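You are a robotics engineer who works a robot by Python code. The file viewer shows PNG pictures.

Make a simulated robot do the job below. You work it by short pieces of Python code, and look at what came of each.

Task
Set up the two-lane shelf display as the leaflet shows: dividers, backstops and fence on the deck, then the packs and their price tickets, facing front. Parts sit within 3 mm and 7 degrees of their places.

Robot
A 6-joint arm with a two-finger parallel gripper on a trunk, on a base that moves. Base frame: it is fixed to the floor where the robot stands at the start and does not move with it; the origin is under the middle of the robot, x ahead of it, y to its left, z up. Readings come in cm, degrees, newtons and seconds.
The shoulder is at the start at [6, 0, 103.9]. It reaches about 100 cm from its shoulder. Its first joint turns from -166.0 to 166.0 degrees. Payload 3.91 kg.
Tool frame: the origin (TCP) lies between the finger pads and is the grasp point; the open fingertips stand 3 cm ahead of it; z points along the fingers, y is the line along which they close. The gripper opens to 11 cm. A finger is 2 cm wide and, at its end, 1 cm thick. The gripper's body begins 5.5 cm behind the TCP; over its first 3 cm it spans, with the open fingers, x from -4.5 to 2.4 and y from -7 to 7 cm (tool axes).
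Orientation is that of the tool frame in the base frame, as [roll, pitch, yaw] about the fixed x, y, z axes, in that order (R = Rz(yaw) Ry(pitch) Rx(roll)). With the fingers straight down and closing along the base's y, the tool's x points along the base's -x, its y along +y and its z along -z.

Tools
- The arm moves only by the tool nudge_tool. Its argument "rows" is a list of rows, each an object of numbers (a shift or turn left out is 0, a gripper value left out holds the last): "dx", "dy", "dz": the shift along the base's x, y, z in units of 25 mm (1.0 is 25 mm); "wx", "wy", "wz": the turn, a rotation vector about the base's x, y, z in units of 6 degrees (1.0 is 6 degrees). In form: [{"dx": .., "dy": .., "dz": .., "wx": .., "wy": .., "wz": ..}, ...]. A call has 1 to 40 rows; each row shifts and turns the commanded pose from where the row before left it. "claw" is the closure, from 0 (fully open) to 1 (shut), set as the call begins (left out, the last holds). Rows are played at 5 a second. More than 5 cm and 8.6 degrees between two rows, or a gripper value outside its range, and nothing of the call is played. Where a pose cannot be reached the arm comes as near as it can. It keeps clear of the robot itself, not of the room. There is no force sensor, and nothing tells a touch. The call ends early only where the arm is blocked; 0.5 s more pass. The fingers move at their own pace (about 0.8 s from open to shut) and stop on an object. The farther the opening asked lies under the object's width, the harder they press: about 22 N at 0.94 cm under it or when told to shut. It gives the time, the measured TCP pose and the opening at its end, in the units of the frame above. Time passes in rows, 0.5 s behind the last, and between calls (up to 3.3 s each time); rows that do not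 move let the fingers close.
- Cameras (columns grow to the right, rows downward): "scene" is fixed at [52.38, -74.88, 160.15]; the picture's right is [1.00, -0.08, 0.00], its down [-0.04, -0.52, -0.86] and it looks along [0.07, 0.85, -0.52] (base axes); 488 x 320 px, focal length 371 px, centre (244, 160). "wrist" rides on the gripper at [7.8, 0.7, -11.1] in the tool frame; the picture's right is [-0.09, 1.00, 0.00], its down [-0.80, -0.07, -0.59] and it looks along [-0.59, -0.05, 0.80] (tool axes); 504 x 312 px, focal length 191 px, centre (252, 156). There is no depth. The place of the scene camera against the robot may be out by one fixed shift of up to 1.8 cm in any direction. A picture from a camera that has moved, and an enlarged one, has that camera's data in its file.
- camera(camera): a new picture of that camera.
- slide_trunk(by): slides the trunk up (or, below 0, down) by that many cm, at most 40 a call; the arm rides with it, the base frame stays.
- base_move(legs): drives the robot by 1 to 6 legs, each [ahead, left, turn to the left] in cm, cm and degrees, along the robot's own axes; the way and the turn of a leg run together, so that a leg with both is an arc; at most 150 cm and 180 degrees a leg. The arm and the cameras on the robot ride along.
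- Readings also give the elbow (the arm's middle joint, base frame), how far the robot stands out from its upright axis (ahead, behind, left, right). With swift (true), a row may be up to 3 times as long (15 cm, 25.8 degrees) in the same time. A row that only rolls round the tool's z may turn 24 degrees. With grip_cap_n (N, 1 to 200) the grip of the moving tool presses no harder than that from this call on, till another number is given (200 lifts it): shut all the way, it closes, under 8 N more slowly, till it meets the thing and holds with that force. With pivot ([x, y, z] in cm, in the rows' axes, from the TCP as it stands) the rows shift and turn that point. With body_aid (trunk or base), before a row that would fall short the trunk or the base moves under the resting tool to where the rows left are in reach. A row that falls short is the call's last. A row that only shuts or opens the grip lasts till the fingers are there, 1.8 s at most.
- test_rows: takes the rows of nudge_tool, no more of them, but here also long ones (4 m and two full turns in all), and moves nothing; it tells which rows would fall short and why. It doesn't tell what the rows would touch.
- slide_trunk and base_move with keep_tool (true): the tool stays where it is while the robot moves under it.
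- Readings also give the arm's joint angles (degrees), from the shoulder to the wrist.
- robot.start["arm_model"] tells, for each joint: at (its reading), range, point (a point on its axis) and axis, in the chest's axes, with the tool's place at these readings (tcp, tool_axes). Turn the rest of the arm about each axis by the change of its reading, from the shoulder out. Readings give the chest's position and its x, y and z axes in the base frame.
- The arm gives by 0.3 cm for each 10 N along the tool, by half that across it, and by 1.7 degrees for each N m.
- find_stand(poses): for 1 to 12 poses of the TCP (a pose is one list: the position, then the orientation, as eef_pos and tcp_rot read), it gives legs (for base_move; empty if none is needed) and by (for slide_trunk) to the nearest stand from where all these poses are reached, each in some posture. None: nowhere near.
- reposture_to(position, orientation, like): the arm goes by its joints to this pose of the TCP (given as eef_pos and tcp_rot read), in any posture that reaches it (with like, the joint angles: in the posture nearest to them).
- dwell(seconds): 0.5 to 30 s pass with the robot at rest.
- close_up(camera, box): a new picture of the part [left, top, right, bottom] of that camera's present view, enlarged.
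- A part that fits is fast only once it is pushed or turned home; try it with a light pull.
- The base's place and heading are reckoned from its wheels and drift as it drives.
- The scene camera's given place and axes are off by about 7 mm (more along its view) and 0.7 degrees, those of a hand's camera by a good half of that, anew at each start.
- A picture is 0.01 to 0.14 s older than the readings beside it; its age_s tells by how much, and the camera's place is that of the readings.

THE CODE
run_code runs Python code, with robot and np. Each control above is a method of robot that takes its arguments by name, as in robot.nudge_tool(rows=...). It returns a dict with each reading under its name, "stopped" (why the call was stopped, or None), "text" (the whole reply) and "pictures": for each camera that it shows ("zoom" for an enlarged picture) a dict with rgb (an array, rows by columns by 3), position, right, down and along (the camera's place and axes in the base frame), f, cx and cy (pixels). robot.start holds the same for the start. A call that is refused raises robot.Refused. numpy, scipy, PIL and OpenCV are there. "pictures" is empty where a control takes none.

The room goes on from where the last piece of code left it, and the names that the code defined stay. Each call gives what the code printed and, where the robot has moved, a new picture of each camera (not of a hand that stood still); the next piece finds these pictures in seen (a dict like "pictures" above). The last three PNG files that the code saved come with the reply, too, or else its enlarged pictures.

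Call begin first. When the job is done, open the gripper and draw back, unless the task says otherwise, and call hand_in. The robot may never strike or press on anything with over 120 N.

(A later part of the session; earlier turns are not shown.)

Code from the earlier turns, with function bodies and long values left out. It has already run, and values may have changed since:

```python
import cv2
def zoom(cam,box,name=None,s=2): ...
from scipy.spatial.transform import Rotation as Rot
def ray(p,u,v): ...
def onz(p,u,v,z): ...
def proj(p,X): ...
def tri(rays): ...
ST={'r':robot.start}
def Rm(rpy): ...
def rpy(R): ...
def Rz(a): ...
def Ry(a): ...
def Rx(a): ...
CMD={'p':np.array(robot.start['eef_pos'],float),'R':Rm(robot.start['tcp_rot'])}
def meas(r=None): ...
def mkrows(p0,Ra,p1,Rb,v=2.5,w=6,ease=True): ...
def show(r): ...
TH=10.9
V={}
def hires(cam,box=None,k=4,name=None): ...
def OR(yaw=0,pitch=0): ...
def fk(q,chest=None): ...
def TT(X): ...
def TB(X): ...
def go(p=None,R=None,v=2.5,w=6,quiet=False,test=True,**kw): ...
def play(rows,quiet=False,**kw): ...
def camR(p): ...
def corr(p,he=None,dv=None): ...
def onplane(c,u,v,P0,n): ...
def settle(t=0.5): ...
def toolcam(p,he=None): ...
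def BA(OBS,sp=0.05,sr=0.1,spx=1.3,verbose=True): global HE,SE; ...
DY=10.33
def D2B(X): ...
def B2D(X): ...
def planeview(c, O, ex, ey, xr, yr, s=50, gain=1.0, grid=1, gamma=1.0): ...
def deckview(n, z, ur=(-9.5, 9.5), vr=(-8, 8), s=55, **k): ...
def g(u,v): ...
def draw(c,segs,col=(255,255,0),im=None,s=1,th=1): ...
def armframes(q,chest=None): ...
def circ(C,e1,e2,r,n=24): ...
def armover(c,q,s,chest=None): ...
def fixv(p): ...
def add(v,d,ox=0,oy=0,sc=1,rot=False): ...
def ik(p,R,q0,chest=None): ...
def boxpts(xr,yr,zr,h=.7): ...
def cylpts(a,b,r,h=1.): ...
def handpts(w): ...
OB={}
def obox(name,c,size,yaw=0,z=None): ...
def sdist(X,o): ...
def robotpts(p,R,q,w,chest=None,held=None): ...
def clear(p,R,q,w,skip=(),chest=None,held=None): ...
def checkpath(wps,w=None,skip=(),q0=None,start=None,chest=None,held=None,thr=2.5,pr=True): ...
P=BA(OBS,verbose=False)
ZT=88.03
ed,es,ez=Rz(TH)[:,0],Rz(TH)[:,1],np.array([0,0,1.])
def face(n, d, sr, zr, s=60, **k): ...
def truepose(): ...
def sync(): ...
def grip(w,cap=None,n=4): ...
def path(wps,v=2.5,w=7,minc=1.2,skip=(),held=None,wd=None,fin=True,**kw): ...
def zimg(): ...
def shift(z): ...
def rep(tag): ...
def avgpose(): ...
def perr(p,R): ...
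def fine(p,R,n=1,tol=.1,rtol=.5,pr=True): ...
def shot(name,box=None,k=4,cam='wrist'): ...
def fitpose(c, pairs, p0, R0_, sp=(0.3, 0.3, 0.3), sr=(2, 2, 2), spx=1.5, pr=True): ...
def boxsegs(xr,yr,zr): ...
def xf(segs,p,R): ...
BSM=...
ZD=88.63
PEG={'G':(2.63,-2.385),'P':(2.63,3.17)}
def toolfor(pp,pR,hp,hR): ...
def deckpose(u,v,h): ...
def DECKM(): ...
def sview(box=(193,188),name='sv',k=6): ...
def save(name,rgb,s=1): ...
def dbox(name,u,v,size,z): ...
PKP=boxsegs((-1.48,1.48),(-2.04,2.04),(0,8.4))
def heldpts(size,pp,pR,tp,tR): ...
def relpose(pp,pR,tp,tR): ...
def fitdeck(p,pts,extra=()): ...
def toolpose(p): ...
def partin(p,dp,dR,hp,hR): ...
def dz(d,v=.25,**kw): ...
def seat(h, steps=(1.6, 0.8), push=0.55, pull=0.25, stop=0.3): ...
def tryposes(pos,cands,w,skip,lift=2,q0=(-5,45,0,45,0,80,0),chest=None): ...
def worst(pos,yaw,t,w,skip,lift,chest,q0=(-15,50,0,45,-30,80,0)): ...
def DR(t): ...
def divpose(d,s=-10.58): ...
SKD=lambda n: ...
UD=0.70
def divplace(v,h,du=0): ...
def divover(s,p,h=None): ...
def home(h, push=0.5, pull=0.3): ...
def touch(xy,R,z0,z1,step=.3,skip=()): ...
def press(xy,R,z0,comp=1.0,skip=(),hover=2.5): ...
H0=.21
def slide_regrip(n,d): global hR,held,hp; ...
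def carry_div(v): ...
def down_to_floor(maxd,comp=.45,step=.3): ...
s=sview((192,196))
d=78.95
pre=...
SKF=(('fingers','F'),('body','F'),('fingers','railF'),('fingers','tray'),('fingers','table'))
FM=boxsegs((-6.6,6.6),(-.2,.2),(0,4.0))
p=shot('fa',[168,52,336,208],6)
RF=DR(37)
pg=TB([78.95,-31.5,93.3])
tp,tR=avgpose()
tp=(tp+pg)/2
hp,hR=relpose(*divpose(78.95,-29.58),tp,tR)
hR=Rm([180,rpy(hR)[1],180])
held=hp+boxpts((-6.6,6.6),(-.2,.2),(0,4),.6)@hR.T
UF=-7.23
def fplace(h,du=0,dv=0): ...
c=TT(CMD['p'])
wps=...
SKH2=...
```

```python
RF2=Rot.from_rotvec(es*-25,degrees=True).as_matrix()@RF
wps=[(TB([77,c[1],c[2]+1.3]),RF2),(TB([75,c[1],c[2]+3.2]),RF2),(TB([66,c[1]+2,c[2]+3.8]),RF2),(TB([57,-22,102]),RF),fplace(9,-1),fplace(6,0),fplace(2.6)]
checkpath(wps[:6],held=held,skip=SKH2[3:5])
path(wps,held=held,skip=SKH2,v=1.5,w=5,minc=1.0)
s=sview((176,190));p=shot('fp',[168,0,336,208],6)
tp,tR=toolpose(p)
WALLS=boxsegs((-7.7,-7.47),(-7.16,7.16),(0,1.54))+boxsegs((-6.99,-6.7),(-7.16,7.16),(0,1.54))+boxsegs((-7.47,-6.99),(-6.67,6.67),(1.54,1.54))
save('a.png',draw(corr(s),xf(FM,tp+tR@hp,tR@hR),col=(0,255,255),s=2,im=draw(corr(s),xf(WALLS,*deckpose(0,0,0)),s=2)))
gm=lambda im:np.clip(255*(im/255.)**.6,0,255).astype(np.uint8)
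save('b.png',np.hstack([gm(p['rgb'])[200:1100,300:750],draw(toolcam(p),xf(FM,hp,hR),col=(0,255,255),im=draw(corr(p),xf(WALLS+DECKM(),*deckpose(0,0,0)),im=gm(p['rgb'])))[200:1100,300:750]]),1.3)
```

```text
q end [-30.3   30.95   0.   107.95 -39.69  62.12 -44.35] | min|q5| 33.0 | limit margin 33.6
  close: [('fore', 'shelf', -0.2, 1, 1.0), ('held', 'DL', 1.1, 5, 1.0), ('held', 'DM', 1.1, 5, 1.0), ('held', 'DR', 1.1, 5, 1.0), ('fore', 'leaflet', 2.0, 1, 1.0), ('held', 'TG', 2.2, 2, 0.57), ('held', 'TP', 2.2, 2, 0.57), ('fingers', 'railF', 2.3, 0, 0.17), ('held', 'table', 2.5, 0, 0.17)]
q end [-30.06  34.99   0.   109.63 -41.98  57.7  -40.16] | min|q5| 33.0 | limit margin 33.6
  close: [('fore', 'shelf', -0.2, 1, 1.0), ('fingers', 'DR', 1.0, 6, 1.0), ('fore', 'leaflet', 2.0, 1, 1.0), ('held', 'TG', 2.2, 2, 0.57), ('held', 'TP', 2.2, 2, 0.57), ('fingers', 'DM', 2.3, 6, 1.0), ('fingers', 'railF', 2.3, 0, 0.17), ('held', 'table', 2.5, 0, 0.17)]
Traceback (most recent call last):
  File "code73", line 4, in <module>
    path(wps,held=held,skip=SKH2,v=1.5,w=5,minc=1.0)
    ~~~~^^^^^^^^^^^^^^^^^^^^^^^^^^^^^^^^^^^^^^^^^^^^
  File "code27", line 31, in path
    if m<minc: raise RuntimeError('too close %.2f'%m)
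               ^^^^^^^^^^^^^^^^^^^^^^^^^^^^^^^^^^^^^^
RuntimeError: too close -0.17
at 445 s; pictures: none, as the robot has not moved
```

```python
wps=[(TB([78,-17.8,c[2]]),RF),(TB([67,-17.8,c[2]]),RF),(TB([64,-17.8,c[2]+1.6]),RF),(TB([62,-17.8,c[2]+4]),RF),(TB([57,-17.8,102]),RF),fplace(9,-1),fplace(6,-.3,.3),fplace(2.6)]
checkpath(wps[:7],held=held,skip=SKH2[:5])
path(wps,held=held,skip=SKH2,v=1.5,w=5,minc=.9)
s=sview((176,190));p=shot('fp',[168,0,336,208],6)
tp,tR=toolpose(p)
WALLS=boxsegs((-7.7,-7.47),(-7.16,7.16),(0,1.54))+boxsegs((-6.99,-6.7),(-7.16,7.16),(0,1.54))+boxsegs((-7.47,-6.99),(-6.67,6.67),(1.54,1.54))
save('a.png',draw(corr(s),xf(FM,tp+tR@hp,tR@hR),col=(0,255,255),s=2,im=draw(corr(s),xf(WALLS,*deckpose(0,0,0)),s=2)))
gm=lambda im:np.clip(255*(im/255.)**.6,0,255).astype(np.uint8)
save('b.png',np.hstack([gm(p['rgb'])[200:1100,300:750],draw(toolcam(p),xf(FM,hp,hR),col=(0,255,255),im=draw(corr(p),xf(WALLS+DECKM(),*deckpose(0,0,0)),im=gm(p['rgb'])))[200:1100,300:750]]),1.3)
```

```text
q end [-30.86  30.74   0.   108.3  -39.46  62.26 -43.94] | min|q5| 60.7 | limit margin 29.3
  close: [('held', 'railT', 0.8, 1, 0.62), ('held', 'DR', 1.0, 3, 1.0), ('fore', 'redpR', 1.1, 1, 0.25), ('held', 'DL', 1.2, 6, 1.0), ('held', 'DM', 1.2, 6, 1.0), ('fore', 'shelf', 1.4, 0, 0.5), ('held', 'TG', 1.7, 1, 0.62), ('fingers', 'railF', 2.2, 0, 0.3), ('held', 'table', 2.3, 0, 0.8)]
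q end [-30.06  34.99   0.   109.63 -41.98  57.7  -40.16] | min|q5| 57.7 | limit margin 29.3
  close: [('held', 'railT', 0.8, 1, 0.62), ('fingers', 'DR', 1.0, 7, 1.0), ('fore', 'redpR', 1.1, 1, 0.25), ('fore', 'shelf', 1.4, 0, 0.5), ('held', 'TG', 1.7, 1, 0.62), ('fingers', 'railF', 2.2, 0, 0.3), ('held', 'table', 2.3, 0, 0.8), ('fingers', 'DM', 2.3, 7, 1.0)]
Traceback (most recent call last):
  File "code74", line 3, in <module>
    path(wps,held=held,skip=SKH2,v=1.5,w=5,minc=.9)
    ~~~~^^^^^^^^^^^^^^^^^^^^^^^^^^^^^^^^^^^^^^^^^^^
  File "code27", line 31, in path
    if m<minc: raise RuntimeError('too close %.2f'%m)
               ^^^^^^^^^^^^^^^^^^^^^^^^^^^^^^^^^^^^^^
RuntimeError: too close 0.83
at 445 s; pictures: none, as the robot has not moved
```

```python
wps=[(TB([78,-18.2,c[2]]),RF),(TB([67,-18.2,c[2]]),RF),(TB([64,-18.4,c[2]+1.6]),RF),(TB([62,-18.6,c[2]+4]),RF),(TB([57,-18.6,102]),RF),fplace(9,-1),fplace(6,-.3,.3),fplace(2.6)]
path(wps,held=held,skip=SKH2,v=1.5,w=5,minc=.8)
s=sview((176,190));p=shot('fp',[168,0,336,208],6)
tp,tR=toolpose(p)
WALLS=boxsegs((-7.7,-7.47),(-7.16,7.16),(0,1.54))+boxsegs((-6.99,-6.7),(-7.16,7.16),(0,1.54))+boxsegs((-7.47,-6.99),(-6.67,6.67),(1.54,1.54))
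save('a.png',draw(corr(s),xf(FM,tp+tR@hp,tR@hR),col=(0,255,255),s=2,im=draw(corr(s),xf(WALLS,*deckpose(0,0,0)),s=2)))
gm=lambda im:np.clip(255*(im/255.)**.6,0,255).astype(np.uint8)
save('b.png',np.hstack([gm(p['rgb'])[400:1100,300:750],draw(toolcam(p),xf(FM,hp,hR),col=(0,255,255),im=draw(corr(p),xf(WALLS+DECKM(),*deckpose(0,0,0)),im=gm(p['rgb'])))[400:1100,300:750]]),1.4)
```

```text
q end [-30.06  34.99   0.   109.63 -41.98  57.7  -40.16] | min|q5| 57.7 | limit margin 29.4
  close: [('held', 'railT', 0.8, 1, 0.62), ('fingers', 'DR', 1.0, 7, 1.0), ('held', 'TG', 1.3, 1, 0.62), ('fore', 'redpR', 1.4, 1, 0.38), ('fore', 'shelf', 1.4, 0, 0.44), ('fingers', 'railF', 2.2, 0, 0.33), ('held', 'table', 2.3, 0, 0.78), ('fingers', 'DM', 2.3, 7, 1.0)]
fine 0 err(table) [-0.03  0.03 -0.01] [ 0.04 -0.06 -0.3 ]
t 460.9 pos [46.26, 4.24, 95.85] rot [180.0, -37.0, -80.0] w 0.33 q [-30.1, 35.1, 0.0, 109.3, -41.9, 57.9, -40.0] stop None
at 461 s; pictures: scene, wrist, a.png, b.png
```

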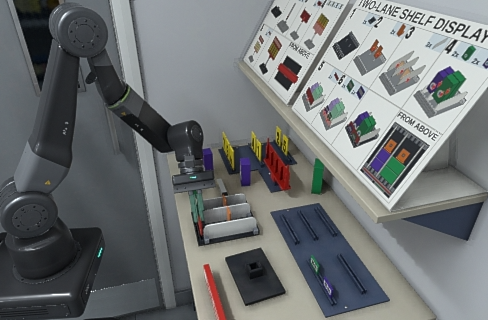

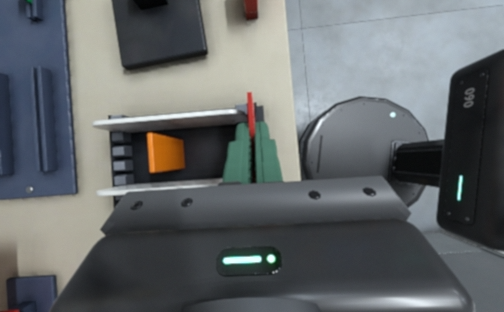

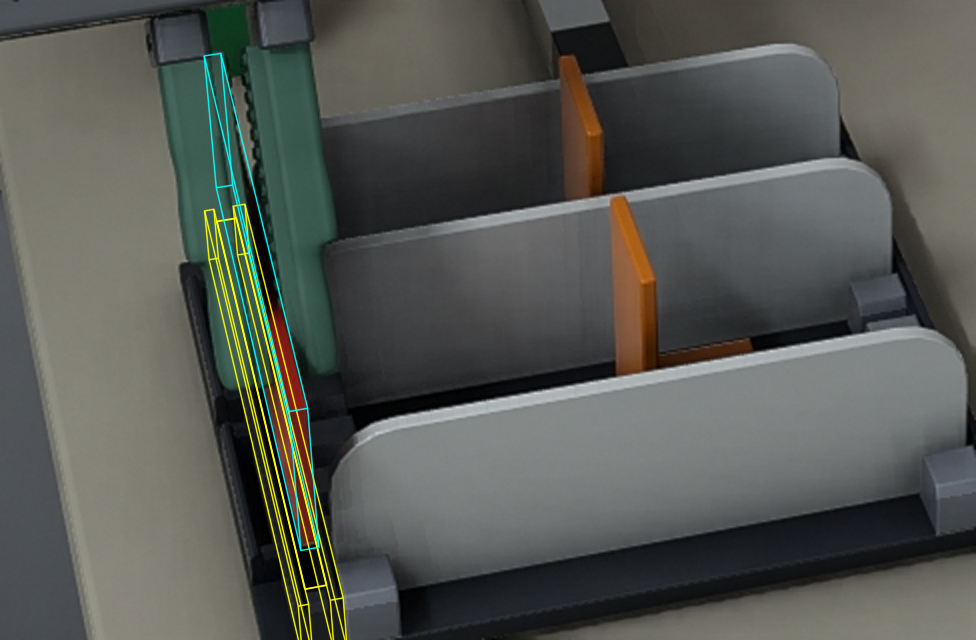

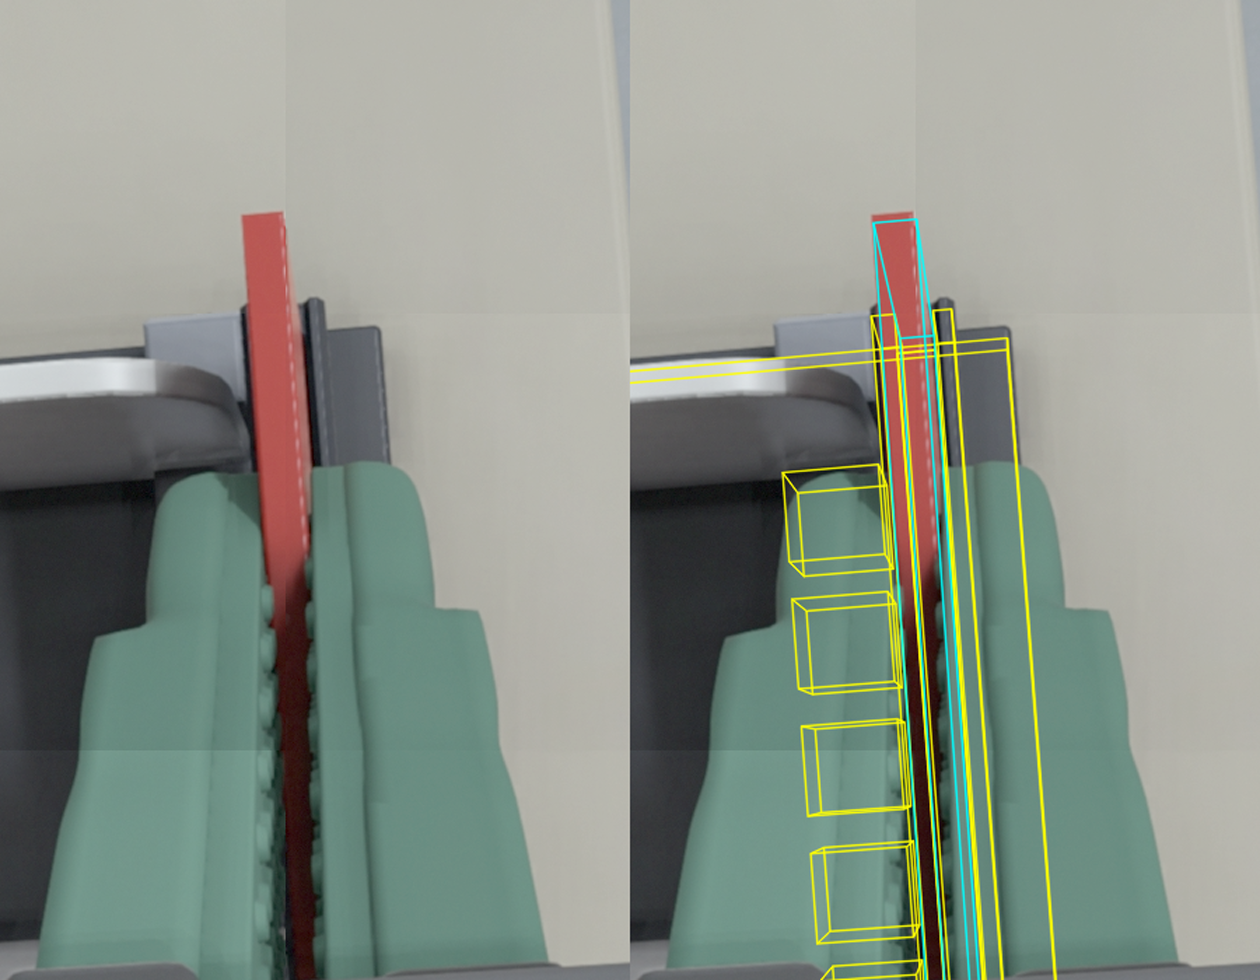

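```python
go(CMD['p']+Rz(DY)@[-.05,-.05,0],Rz(.3)@CMD['R'],quiet=True,test=False)
dz(-.8);dz(-.3);e=dz(-.3)
if e<.3: e=dz(-.3)
s=sview((176,196));save('a.png',gm(s['rgb']),2)
```

```text
dz -0.8 z cmd 95.15 err(deck) [-0.12  0.14 -0.  ] [ 0.06 -0.08  0.03] w 0.33
dz -0.3 z cmd 94.85 err(deck) [-0.1   0.18 -0.  ] [ 0.1  -0.08  0.01] w 0.33
dz -0.3 z cmd 94.55 err(deck) [-0.01  0.2   0.03] [ 0.2  -0.19 -0.14] w 0.34
dz -0.3 z cmd 94.25 err(deck) [-0.17  0.1   0.03] [-0.02 -0.12 -0.19] w 0.34
at 467 s; pictures: scene, wrist, a.png
```

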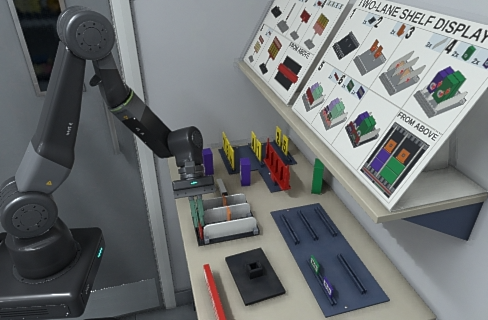

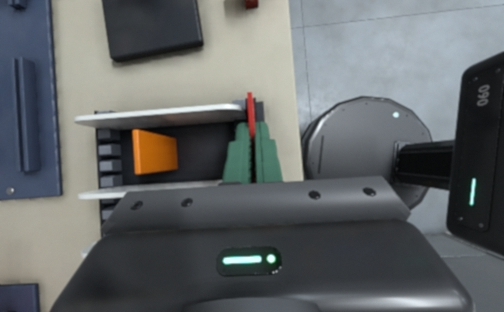

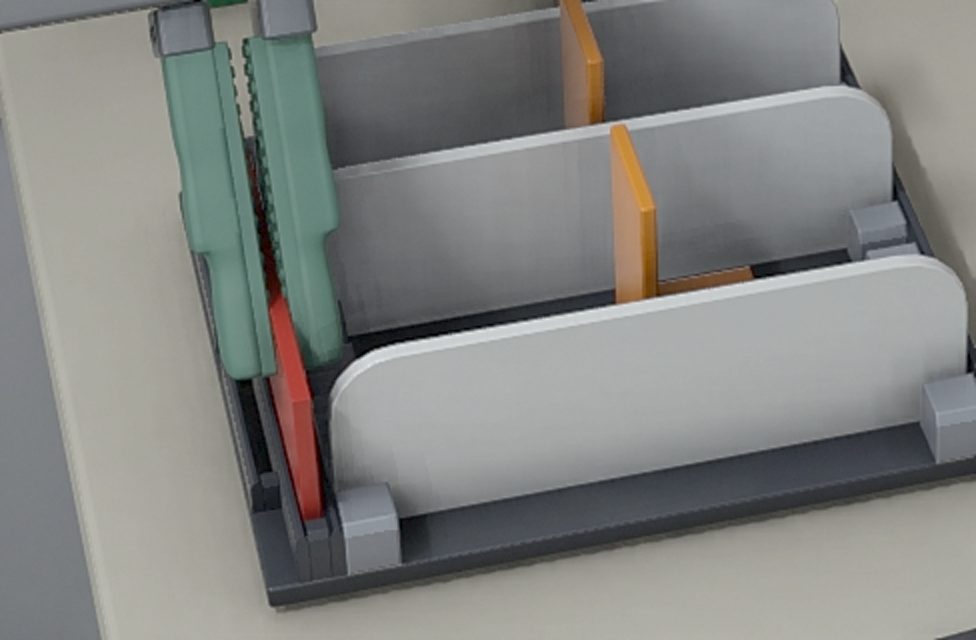

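```python
down_to_floor(1.6,comp=.5)
dz(.38);dz(-.38)
grip(1.5)
dbox('FN',UF,0,(.4,13.2),(0,4.25))
path([(CMD['p']+Rz(DY)@[0,0,5],CMD['R'])],skip=(('fingers','FN'),('body','FN'),('fingers','deck')),minc=.5,v=1,fin=False)
s=sview((176,196));save('a.png',gm(s['rgb']),2)
```

```text
dz -0.3 z cmd 93.95 err(deck) [-0.03  0.03  0.04] [ 0.05 -0.08 -0.22] w 0.34
dz -0.3 z cmd 93.65 err(deck) [-0.06  0.11 -0.  ] [ 0.02 -0.09 -0.16] w 0.34
dz -0.3 z cmd 93.35 err(deck) [-0.03  0.15  0.23] [ 0.07 -0.1  -0.2 ] w 0.34
dz -0.3 z cmd 93.05 err(deck) [-0.04  0.16  0.53] [ 0.06 -0.17 -0.12] w 0.34
floor at TCP z 93.58
dz 0.45 z cmd 93.5 err(deck) [-0.03  0.16  0.09] [ 0.06 -0.12 -0.12] w 0.34
dz 0.38 z cmd 93.88 err(deck) [-0.01  0.14 -0.04] [-0.07 -0.05 -0.1 ] w 0.34
dz -0.38 z cmd 93.5 err(deck) [-0.04  0.08  0.05] [ 0.   -0.13 -0.14] w 0.34
width 1.53
q end [-29.95  32.17   0.   108.21 -40.52  60.73 -43.64] | min|q5| 56.0 | limit margin 42.1
  close: [('fingers', 'DR', 0.8, 0, 0.25), ('fingers', 'DM', 1.6, 0, 0.25), ('body', 'BP', 2.0, 0, 0.25)]
t 478.9 pos [46.19, 4.25, 98.54] rot [-179.9, -37.0, -79.6] w 1.53 q [-30.3, 31.9, 0.0, 108.4, -40.4, 60.9, -43.3] stop None
at 479 s; pictures: scene, wrist, a.png
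```

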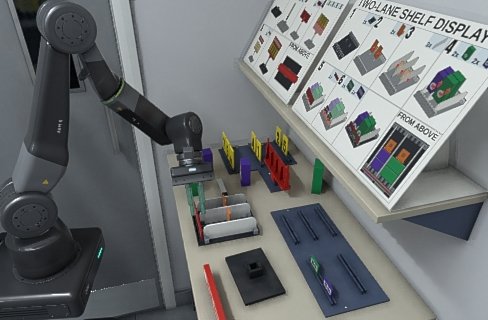

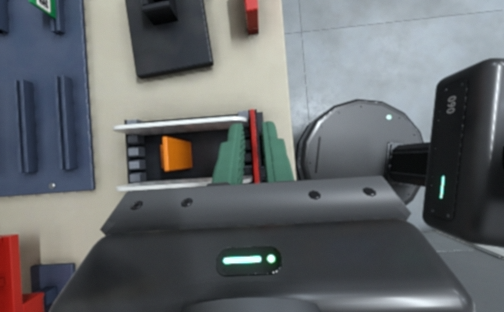

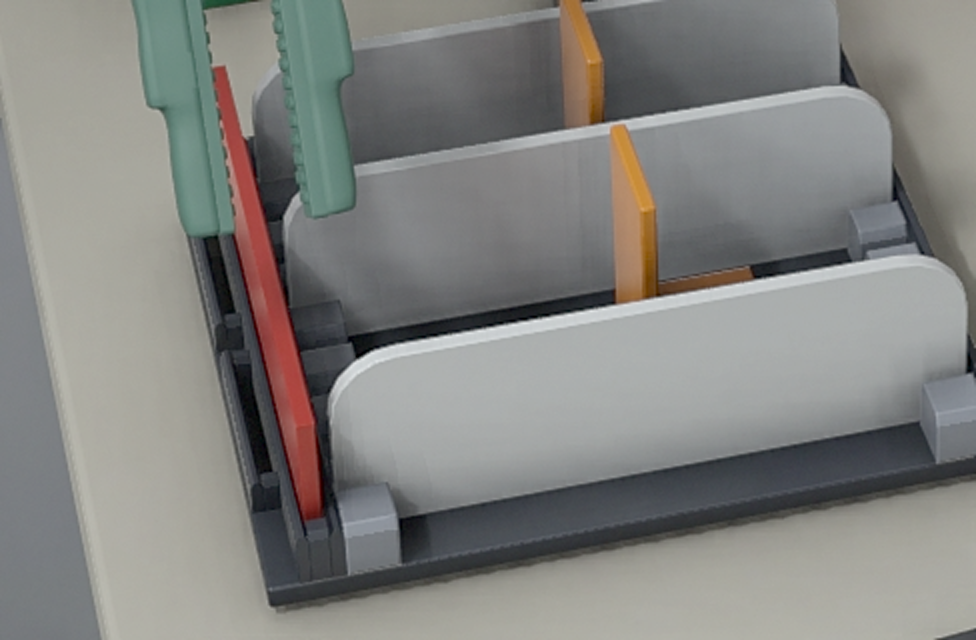

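```python
grip(0)
def press(xy,R,z0,comp=.55,skip=(),hover=2.5):
    path([(np.r_[xy,z0+hover],R),(np.r_[xy,z0],R)],skip=skip,minc=.4,v=2,fin=False)
    zs=[]
    for i in range(6):
        go(CMD['p']+[0,0,-.3],v=.15,quiet=True,test=False);settle();e=perr(CMD['p'],CMD['R'])[0][2]
        if e>.15: zs.append(CMD['p'][2]+e)
        if e>comp: break
    go(np.r_[xy,z0+hover],v=.6,quiet=True,test=False)
    print('>>> contact TCP z',np.round(zs,2));return zs
Rp=OR(90+DY-TH,0)
path([(D2B([-4,-2,101]),Rp)])
for n,v in(('DM',.79),('DR',-5.55)):
    for u in(-3,4.5):
        press(D2B([u,v,0])[:2],Rp,97.1,skip=(('fingers',n),))
Rp=OR(DY-TH,0)
path([(D2B([-3,-3,100]),Rp)])
for v in(-2.4,3.2):
    press(D2B([UF-.3,v,0])[:2],Rp,96.3,skip=(('fingers','FN'),),hover=3)
```

```text
width 0.0
q end [-14.6   27.17   0.    94.35   0.07  58.49 -85.77] | min|q5| 56.0 | limit margin 45.1
  close: []
fine 0 err(table) [-0.03  0.04  0.01] [ 0.03  0.1  -0.27]
t 482.5 pos [49.42, 4.8, 100.94] rot [179.9, 0.0, -80.0] w 0.0 q [-14.8, 26.9, 0.0, 94.6, 0.0, 58.5, -85.2] stop None
q end [-18.15  31.76   0.    95.19   0.07  53.06 -82.23] | min|q5| 53.1 | limit margin 56.8
  close: []
t 484.7 pos [50.03, 7.74, 97.05] rot [180.0, 0.0, -80.0] w 0.0 q [-18.4, 31.4, 0.0, 95.6, 0.0, 53.0, -81.7] stop None
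>>> contact TCP z [96.68 96.59 96.59]
q end [-17.04  39.15   0.    81.91   0.07  58.95 -83.32] | min|q5| 57.7 | limit margin 52.7
  close: [('fingers', 'BP', 1.8, 0, 0.67), ('fingers', 'BG', 1.9, 0, 0.67)]
t 494.7 pos [57.33, 9.11, 96.98] rot [180.0, 0.0, -80.0] w 0.0 q [-17.2, 39.1, 0.0, 82.0, 0.0, 58.9, -82.9] stop None
>>> contact TCP z [96.56 96.46]
q end [ -9.85  32.03   0.    94.52   0.07  53.47 -90.53] | min|q5| 53.5 | limit margin 53.5
  close: [('fingers', 'BG', 1.8, 0, 0.57), ('fingers', 'BP', 2.3, 0, 0.14)]
t 504.4 pos [51.0, 1.59, 97.11] rot [179.9, 0.0, -80.0] w 0.0 q [-10.2, 31.9, 0.0, 94.6, 0.0, 53.5, -89.8] stop None
>>> contact TCP z [96.67 96.67 96.65]
q end [-10.    39.79   0.    80.95   0.07  59.28 -90.36] | min|q5| 58.1 | limit margin 52.4
  close: [('fingers', 'BG', 1.9, 0, 0.6)]
t 513.7 pos [58.38, 2.82, 97.06] rot [179.9, 0.0, -80.0] w 0.0 q [-10.2, 39.5, 0.0, 81.3, 0.0, 59.2, -89.8] stop None
>>> contact TCP z [96.62 96.61]
q end [-13.2   29.07   0.    93.12   0.07  57.83   2.83] | min|q5| 57.8 | limit margin 52.4
  close: [('fingers', 'BG', 1.9, 0, 0.33)]
fine 1 err(table) [-0.02 -0.02  0.04] [-0.07 -0.05 -0.23]
t 525.3 pos [50.59, 3.93, 100.03] rot [-179.9, 0.0, -169.9] w 0.0 q [-13.5, 28.9, 0.0, 93.5, -0.2, 57.6, 3.4] stop None
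q end [-14.37  28.1    0.   102.87   0.08  49.04   3.99] | min|q5| 49.0 | limit margin 49.1
  close: [('fingers', 'DR', 1.9, 1, 1.0), ('fingers', 'DM', 2.0, 1, 1.0)]
t 527.8 pos [46.01, 3.72, 96.26] rot [-179.9, 0.0, -169.9] w 0.0 q [-14.7, 27.9, 0.0, 103.4, -0.2, 48.7, 4.7] stop None
>>> contact TCP z [95.8 95.8]
q end [-22.31  28.26   0.   103.17   0.08  48.58  11.93] | min|q5| 48.6 | limit margin 48.8
  close: [('fingers', 'DL', 1.2, 1, 1.0), ('fingers', 'DM', 1.2, 1, 1.0)]
t 537.1 pos [44.89, 9.08, 96.17] rot [-179.9, 0.0, -170.0] w 0.0 q [-22.6, 27.9, 0.0, 103.4, -0.2, 48.7, 12.6] stop None
>>> contact TCP z [95.91 95.88 95.88]
at 544 s; pictures: scene, wrist
```

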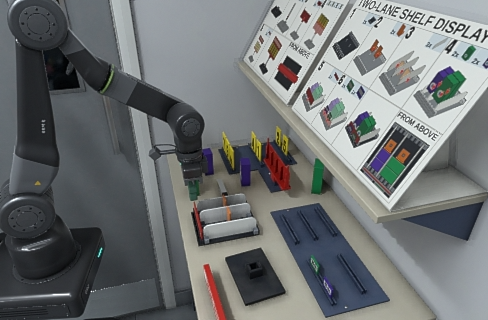

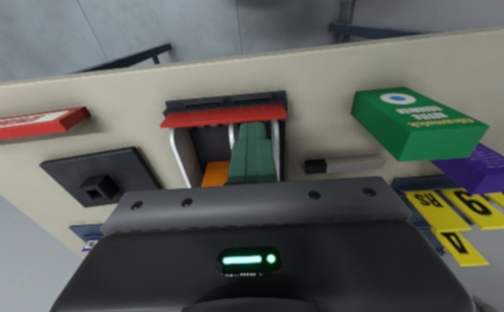

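```python
path([(D2B([-5,0,106]),Rp)],fin=False)
g2=TT((P['G2fl']+P['G2br']+P['G2fl0']+P['G2br0'])/4);dv=TT(P['G2fl']+P['G2fl0']-P['G2fr']-P['G2fr0']);g2yaw=np.degrees(np.arctan2(-dv[0],dv[1]));print(g2,g2yaw)
obox('G2',g2,(3,5.7),g2yaw,(ZT,ZT+10))
obox('red',(74.4,11.3),(2.9,18.4),0,(ZT,93.4));obox('redw',(74.6,11.3),(1.8,18.4),0,(ZT,99.1))
ch0=np.array(ST['r']['chest position'])
out=[]
for flip in(0,1):
  for t in(35,40,45,50,55,60,65):
    for z in(96,97,98):
      for dzt in(0,-10,-20):
        R=OR(g2yaw,t)@Rz(180*flip)
        p=TB([g2[0],g2[1],z])-Rz(TH+g2yaw)[:,0]*1.0
        q,e=ik(p,R,[-25,60,0,45,-35,50,60-180*flip],ch0+[0,0,dzt]);best={}
        for dzz in(0,1):
            qq,_=ik(p+[0,0,dzz],R,q,ch0+[0,0,dzt])
            for k,d in clear(p+[0,0,dzz],R,qq,7.6,(('fingers','G2'),),ch0+[0,0,dzt]).items(): best[k]=min(best.get(k,99),d)
        b=sorted(best.items(),key=lambda kv:kv[1])
        out.append((round(b[0][1],1) if e<.05 else -9,flip,t,z,dzt,q.round(0),[(k[0],k[1],round(d,1)) for k,d in b[:4]]))
for flip in(0,1):
    for o in sorted([o for o in out if o[1]==flip],key=lambda o:-o[0])[:7]: print(o)
```

```text
q end [-17.38  21.67   0.    92.43   0.07  65.9    7.03] | min|q5| 55.8 | limit margin 49.1
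  close: []
t 545.7 pos [48.22, 6.56, 105.97] rot [-179.9, 0.1, -170.0] w 0.0 q [-17.6, 21.6, 0.0, 92.6, -0.1, 65.8, 7.6] stop None
[86.4   5.73 93.1 ] -29.048669489308605
(-0.6, 0, 35, 96, -20, array([-26.,  59.,   0.,  24., -25.,  72.,  47.]), [('fore', 'shelf', -0.6), ('cam', 'redw', -0.2), ('fore', 'leaflet', 1.1), ('fingers', 'wallB', 1.4)])
(-0.7, 0, 45, 98, -20, array([-27.,  54.,   0.,  34., -35.,  61.,  54.]), [('fore', 'shelf', -0.7), ('cam', 'redw', -0.5), ('fore', 'leaflet', 1.0), ('fingers', 'wallB', 1.2)])
(-0.8, 0, 35, 96, 0, array([-26.,  65.,   0.,  45., -32.,  48.,  61.]), [('fore', 'shelf', -0.8), ('cam', 'redw', -0.2), ('fore', 'leaflet', 0.8), ('fingers', 'wallB', 1.4)])
(-0.8, 0, 35, 96, -10, array([-26.,  60.,   0.,  38., -28.,  59.,  54.]), [('fore', 'shelf', -0.8), ('cam', 'redw', -0.2), ('fore', 'leaflet', 0.9), ('fingers', 'wallB', 1.4)])
(-0.8, 0, 35, 97, 0, array([-26.,  65.,   0.,  44., -32.,  49.,  61.]), [('fore', 'shelf', -0.8), ('fore', 'leaflet', -0.2), ('cam', 'redw', 0.7), ('fingers', 'wallB', 1.4)])
(-0.8, 0, 35, 97, -10, array([-26.,  60.,   0.,  37., -28.,  60.,  53.]), [('fore', 'shelf', -0.8), ('fore', 'leaflet', -0.1), ('cam', 'redw', 0.7), ('fingers', 'wallB', 1.4)])
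(-0.8, 0, 35, 97, -20, array([-26.,  59.,   0.,  22., -25.,  74.,  46.]), [('fore', 'shelf', -0.8), ('fore', 'leaflet', 0.1), ('cam', 'redw', 0.7), ('fingers', 'wallB', 1.4)])
(-0.2, 1, 40, 96, 0, array([ -26.,   64.,    0.,   50.,  -41.,   43., -110.]), [('body', 'redw', -0.2), ('fore', 'shelf', 0.0), ('fingers', 'wallB', 1.3), ('body', 'redpR', 1.3)])
(-0.2, 1, 40, 96, -10, array([ -27.,   59.,    0.,   43.,  -35.,   53., -120.]), [('body', 'redw', -0.2), ('fore', 'shelf', 0.1), ('fingers', 'wallB', 1.3), ('body', 'redpR', 1.3)])
(-0.2, 1, 40, 96, -20, array([ -27.,   56.,    0.,   31.,  -30.,   65., -129.]), [('body', 'redw', -0.2), ('fore', 'shelf', 0.2), ('fingers', 'wallB', 1.3), ('body', 'redpR', 1.3)])
(-0.2, 1, 45, 97, 0, array([ -26.,   63.,    0.,   54.,  -51.,   40., -102.]), [('body', 'redw', -0.2), ('fore', 'shelf', 0.1), ('fingers', 'wallB', 1.2), ('body', 'redpR', 1.3)])
(-0.2, 1, 45, 97, -10, array([ -27.,   57.,    0.,   47.,  -42.,   48., -114.]), [('body', 'redw', -0.2), ('fore', 'shelf', 0.2), ('fingers', 'wallB', 1.2), ('body', 'redpR', 1.3)])
(-0.2, 1, 45, 97, -20, array([ -27.,   55.,    0.,   36.,  -36.,   60., -124.]), [('body', 'redw', -0.2), ('fore', 'shelf', 0.3), ('fingers', 'wallB', 1.2), ('body', 'redpR', 1.3)])
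(-0.3, 1, 50, 98, 0, array([-26.,  62.,   0.,  57., -62.,  37., -92.]), [('body', 'redw', -0.3), ('fore', 'shelf', 0.4), ('fingers', 'wallB', 1.1), ('body', 'redpR', 1.3)])
at 546 s; pictures: scene, wrist
```

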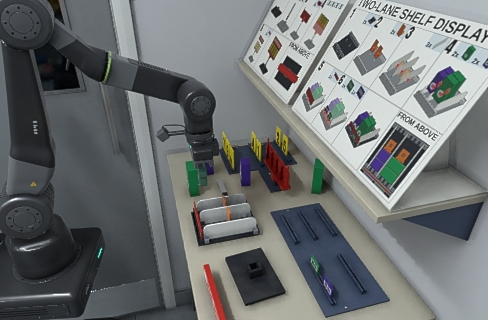

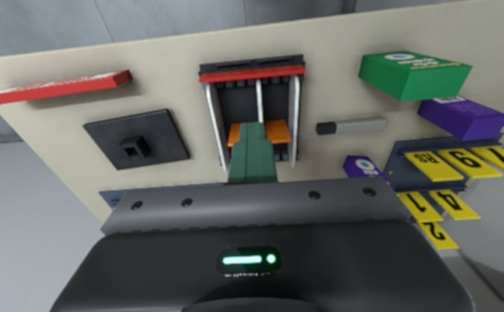

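```python
p1=TT((P['P1fr']+P['P1fl']+P['P1br']+P['P1bl'])/4);dv=TT(P['P1fl']+P['P1bl']-P['P1fr']-P['P1br']);p1yaw=np.degrees(np.arctan2(-dv[0],dv[1]));print(p1,p1yaw)
grip(6.2,cap=14)
Rg=OR(180+p1yaw,0)
pg=TB([p1[0],p1[1],96.6])
path([(TB([52,15,107]),OR(60,0)),(TB([p1[0],p1[1]-3,106]),OR(120,0)),(pg+[0,0,4.5],Rg)],skip=(('fingers','P1'),),w=8)
p=shot('p1a',[168,52,336,208],6)
save('a.png',draw(corr(p),xf(PKP,TB([p1[0],p1[1],ZT]),Rz(TH+p1yaw))))
```

```text
[54.39 25.49 96.36] 1.6764146288077828
width 6.19
q end [ -46.4    39.61    0.     73.36    0.06   67.02 -146.2 ] | min|q5| 66.1 | limit margin 25.8
  close: []
fine 0 err(table) [ 0.04 -0.    0.01] [ 0.37  0.21 -0.44]
t 555.7 pos [48.66, 35.29, 101.07] rot [-179.6, 0.2, 12.1] w 6.19 q [-46.2, 39.5, 0.0, 73.4, 0.4, 66.9, -146.0] stop None
at 556 s; pictures: scene, wrist, a.png
```

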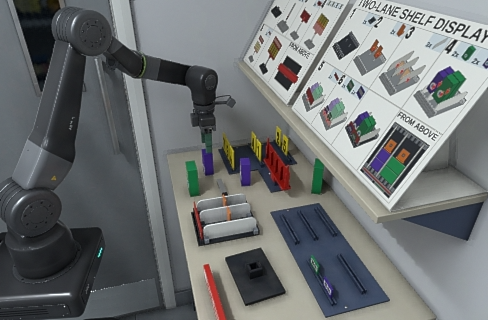

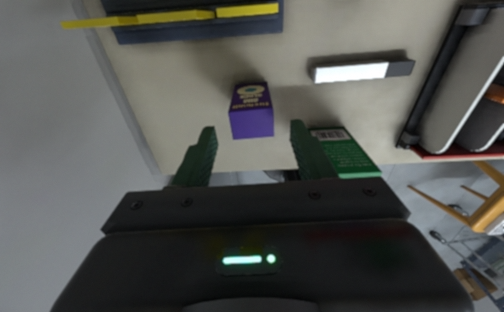

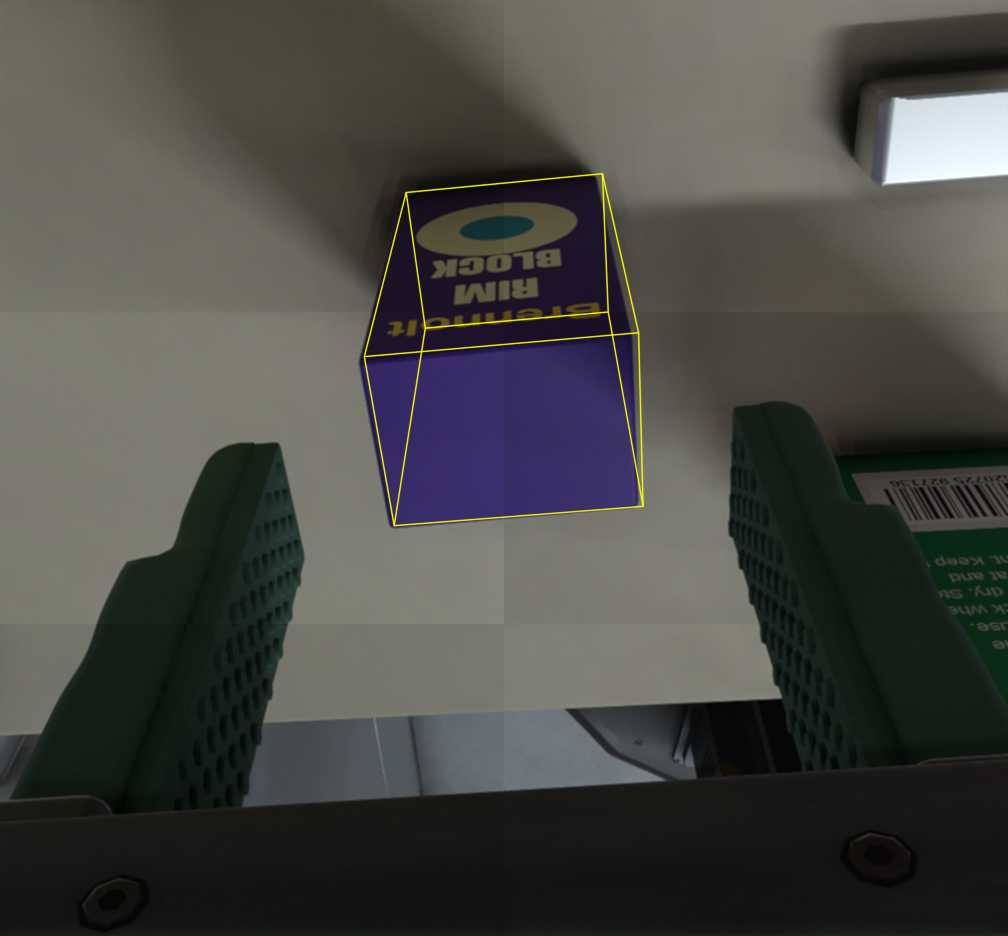

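```python
pg=TB([p1[0],p1[1],96.8])+Rg@[0,-.06,0]
path([(pg,Rg)],skip=(('fingers','P1'),),v=1.5)
grip(0,cap=16,n=8);settle()
tp,tR=avgpose()
pp,pR=TB([p1[0],p1[1],ZT]),Rz(TH+p1yaw+180)
hp,hR=relpose(pp,pR,tp,tR);print(hp,rpy(hR));hp[1]=.04
OB.pop('P1');held=hp+boxpts((-1.5,1.5),(-2.05,2.05),(0,8.4),.7)@hR.T
dz(1.5,v=.5)
def pkplace(u,v,h): return toolfor(*deckpose(u,v,H0+h),hp,hR)
path([(pg+[0,0,11.5],Rg),(TB([53,20,108.3]),OR(120,0)),(TB([52,10,108.3]),OR(40,0)),pkplace(-2.2,3.17,8),pkplace(-2.0,3.17,5.6)],held=held,skip=(('held','DL'),('held','DM'),('held','BP')),v=2,w=7)
p=shot('p1b',[168,52,336,208],6);save('a.png',p['rgb'])
```

```text
q end [ -46.4    42.72    0.     75.69    0.06   61.57 -146.2 ] | min|q5| 61.6 | limit margin 25.8
  close: []
fine 1 err(table) [0.14 0.03 0.09] [ 0.32  0.26 -0.47]
t 558.6 pos [48.62, 35.44, 96.91] rot [-179.6, 0.3, 12.1] w 6.19 q [-46.3, 42.8, 0.0, 75.6, 0.4, 61.5, -146.0] stop None
width 4.1
[-0.11  0.05  8.85] [-179.72   -0.04  179.64]
dz 1.5 z cmd 98.3 err(deck) [ 0.15 -0.03 -0.03] [ 0.26 -0.01 -0.39] w 4.1
q end [-21.02  27.03   0.    89.76  -0.24  63.23  11.16] | min|q5| 63.2 | limit margin 25.8
  close: [('held', 'G1', 1.7, 2, 0.71), ('held', 'BG', 2.3, 4, 1.0)]
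fine 1 err(table) [-0.02  0.02  0.05] [-0.15  0.12  0.02]
t 577.1 pos [50.39, 10.19, 103.3] rot [-179.6, -0.2, -170.0] w 4.1 q [-21.3, 27.1, 0.0, 89.7, -0.4, 63.3, 11.7] stop None
at 577 s; pictures: scene, wrist, a.png
```

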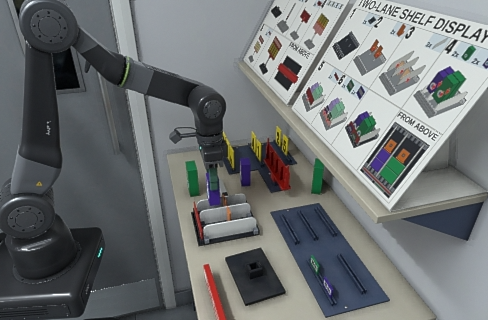

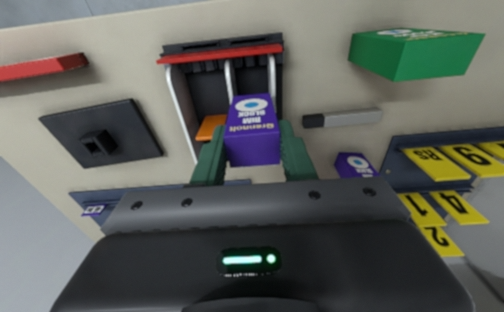

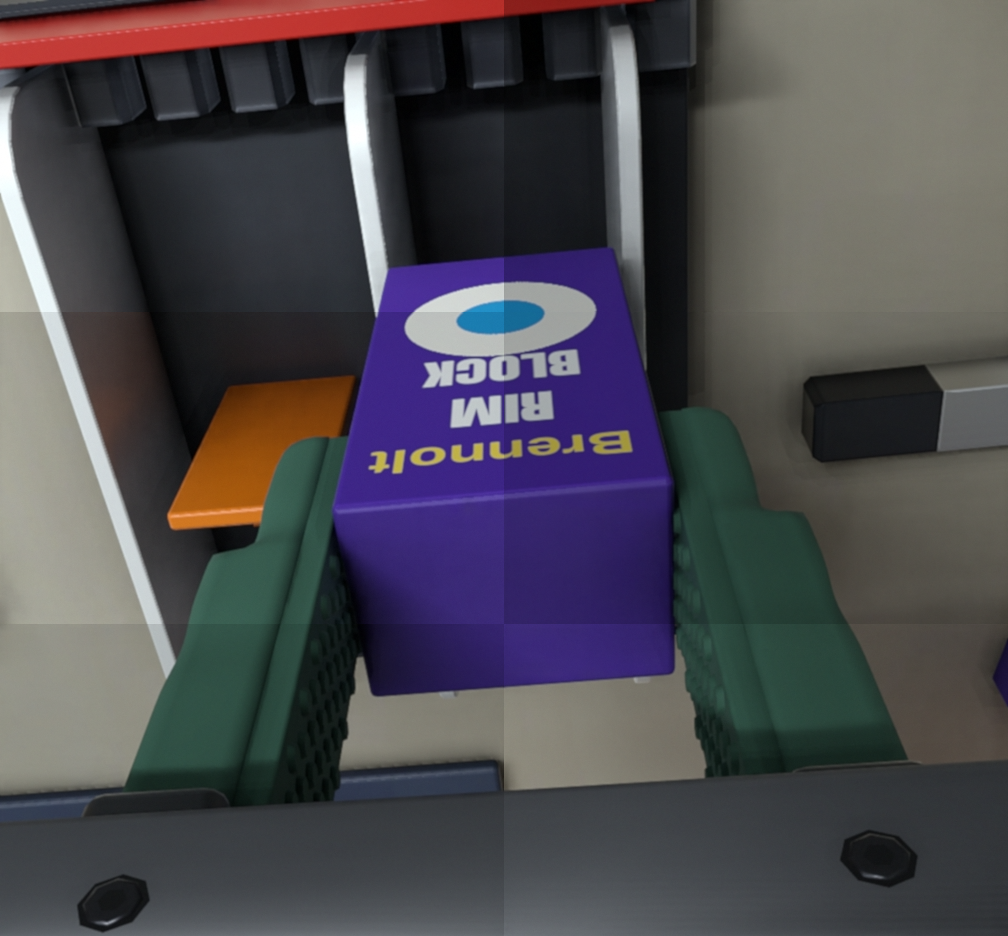

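```python
def fitpack(p,size,fr0,fl0,fr,fl,br=None,bl=None):
    global hp,hR
    a,b,h=size[0]/2,size[1]/2,size[2]
    pr=[((-a,-b,0),fr0),((-a,b,0),fl0),((-a,-b,h),fr),((-a,b,h),fl),((a,-b,h),br),((a,b,h),bl)]
    hp,hR=fitpose(toolcam(p),[q for q in pr if q[1] is not None],hp,hR,sp=(.2,.1,.1),sr=(.4,1,.4),spx=2)
    pos,rot=partin(p,*deckpose(0,0,H0),hp,hR);print('pack bottom centre (deck)',pos,'turn',rot);return pos,rot
def divv(p,pts,z=93.62):
    for uv in pts: print(uv,B2D(onz(corr(p),*uv,z))[:2],end=' | ')
    print()
SP=(3.0,4.12,8.4)
p=V['p1b']
pos,rot=fitpack(p,SP,(388,268),(613,247),(333,512),(673,479),(372,697),(675,672))
divv(p,[(370,150),(349,150),(383,270),(448,694),(616,140),(640,140),(621,247),(645,300),(642,680)])
save('a.png',p['rgb'][100:340,320:680],3)
```

```text
fit local shift [ 0.07 -0.03 -0.15] turn [-0.43  0.38  0.27] res [1.6 2.5 2.8 0.8 1.  2. ]
pack bottom centre (deck) [-1.96  3.14  5.51] turn [-0.58  0.5   0.28]
(370, 150) [-5.31  0.99] | (349, 150) [-5.35  0.62] | (383, 270) [-3.18  0.89] | (448, 694) [7.14 0.86] | (616, 140) [-5.09  5.31] | (640, 140) [-5.05  5.72] | (621, 247) [-3.21  5.33] | (645, 300) [-2.16  5.75] | (642, 680) [7.1 5.5] |
at 577 s; pictures: a.png
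```

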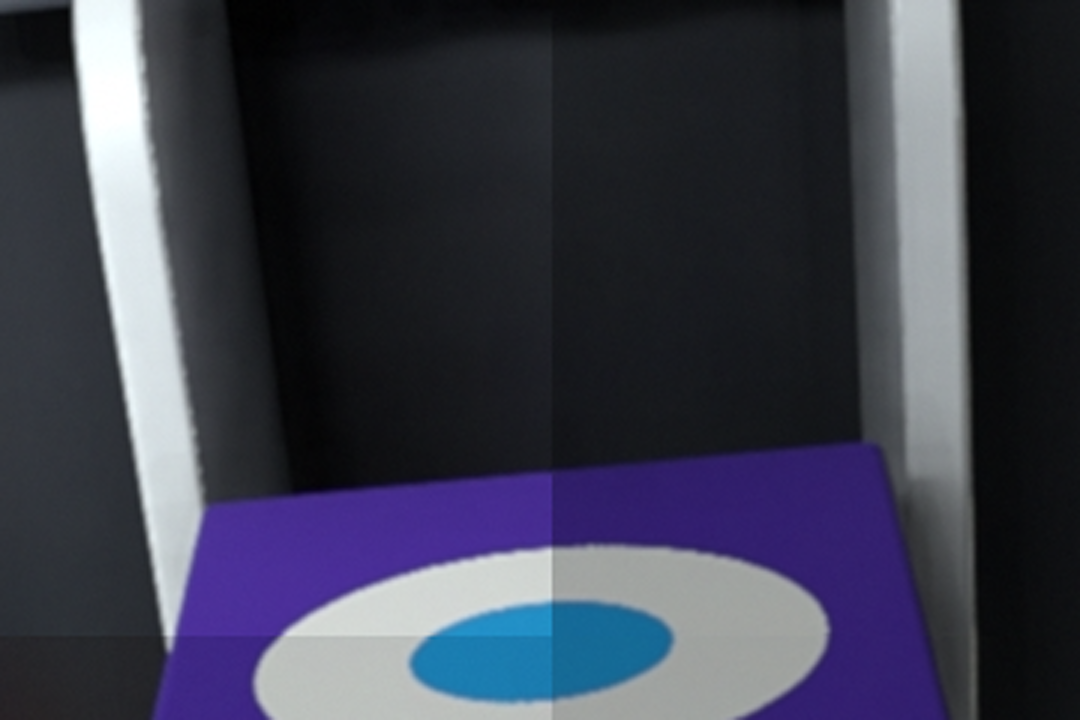

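```python
def pkstate():
    tp,tR=avgpose();dp,dR=deckpose(0,0,H0)
    pos=dR.T@(tp+tR@hp-dp);rot=Rot.from_matrix(dR.T@tR@hR).as_rotvec(degrees=True);print('   pack at',pos,'turn',rot);return pos,rot
def pkgo(u,v,h,vel=.4):
    T=pkplace(u,v,h);go(*T,v=vel,quiet=True,test=False);settle();pos,rot=pkstate();return pos-[u,v,h]
e=pkgo(-2,3.17,5.3)
e=pkgo(-2,3.17,4.4,.2)
assert e[2]<.25
e=pkgo(-2,3.17,1.8,.6)
assert e[2]<.25
e=pkgo(-1.2,3.17,.5,.4)
s=sview((176,172));save('a.png',s['rgb'],2)
p=shot('p1c',[168,52,336,208],6);save('b.png',gm(p['rgb']))
```

```text
pack at [-2.05  3.1   5.3 ] turn [-0.27 -0.03 -0.3 ]
   pack at [-2.    3.16  4.33] turn [-0.29 -0.08 -0.26]
   pack at [-2.13  3.02  1.69] turn [-0.3   0.   -0.35]
   pack at [-1.22  3.06  0.36] turn [-0.33 -0.04 -0.31]
at 585 s; pictures: scene, wrist, a.png, b.png
```

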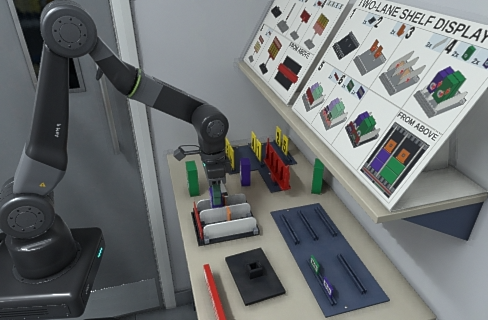

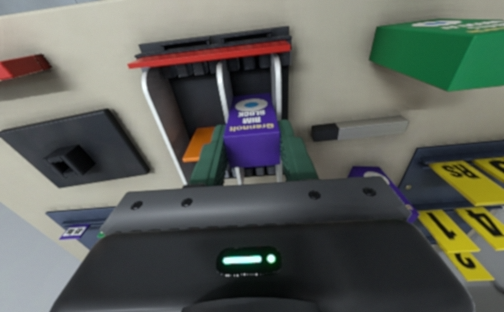

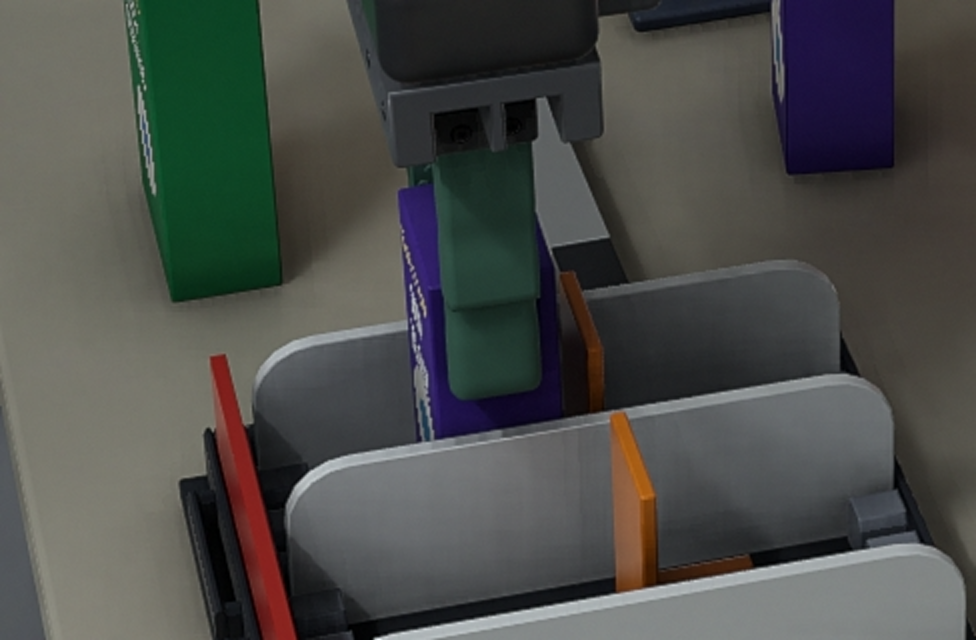

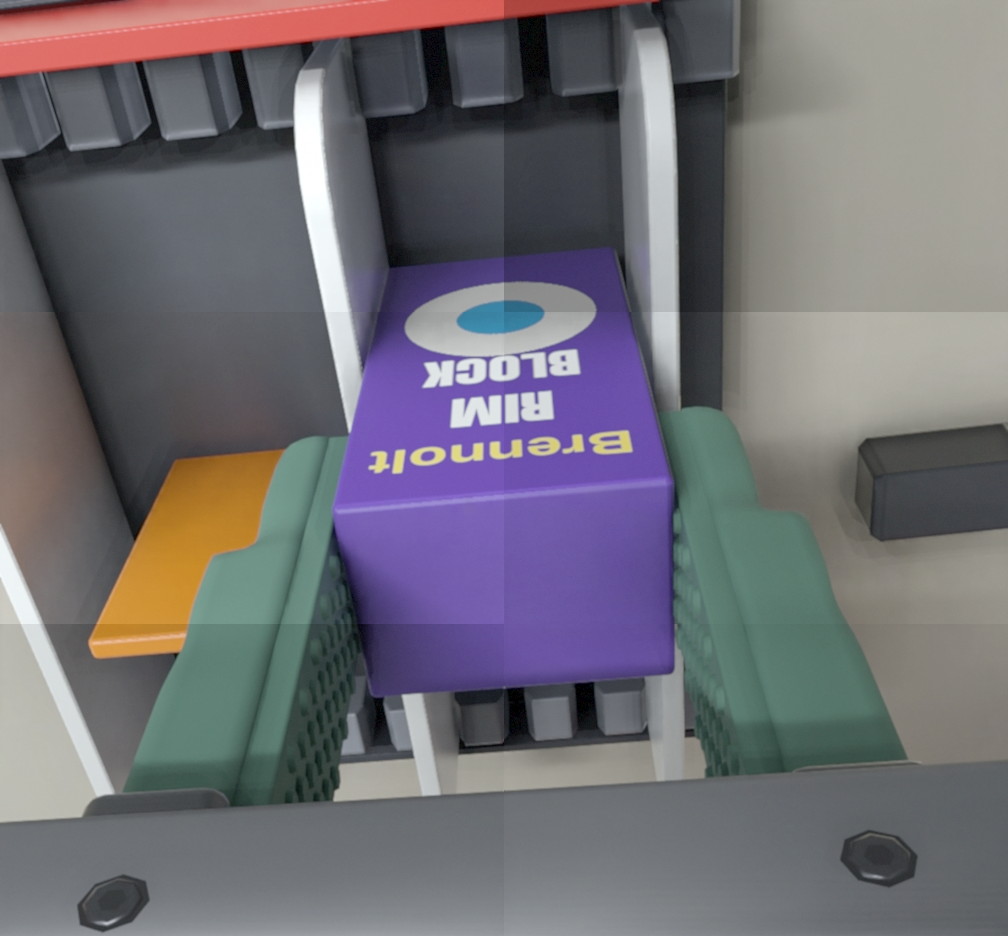

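```python
e=pkgo(-.75,3.25,.4,.2)
s=sview((176,172));tp,tR=avgpose()
PKP=boxsegs((-1.5,1.5),(-2.06,2.06),(0,8.4))
im=draw(corr(s),xf(BSM,*deckpose(*PEG['P'],H0))+xf(BSM,*deckpose(*PEG['G'],H0)),s=4);im=draw(corr(s),xf(PKP,tp+tR@hp,tR@hR),col=(0,255,255),s=4,im=im)
save('a.png',np.hstack([gm(cv2.resize(s['rgb'],None,fx=4,fy=4,interpolation=cv2.INTER_CUBIC))[300:1000,750:1350],im[300:1000,750:1350]]))
```

```text
pack at [-0.8   3.09  0.44] turn [-0.32 -0.06 -0.34]
at 587 s; pictures: scene, wrist, a.png
```

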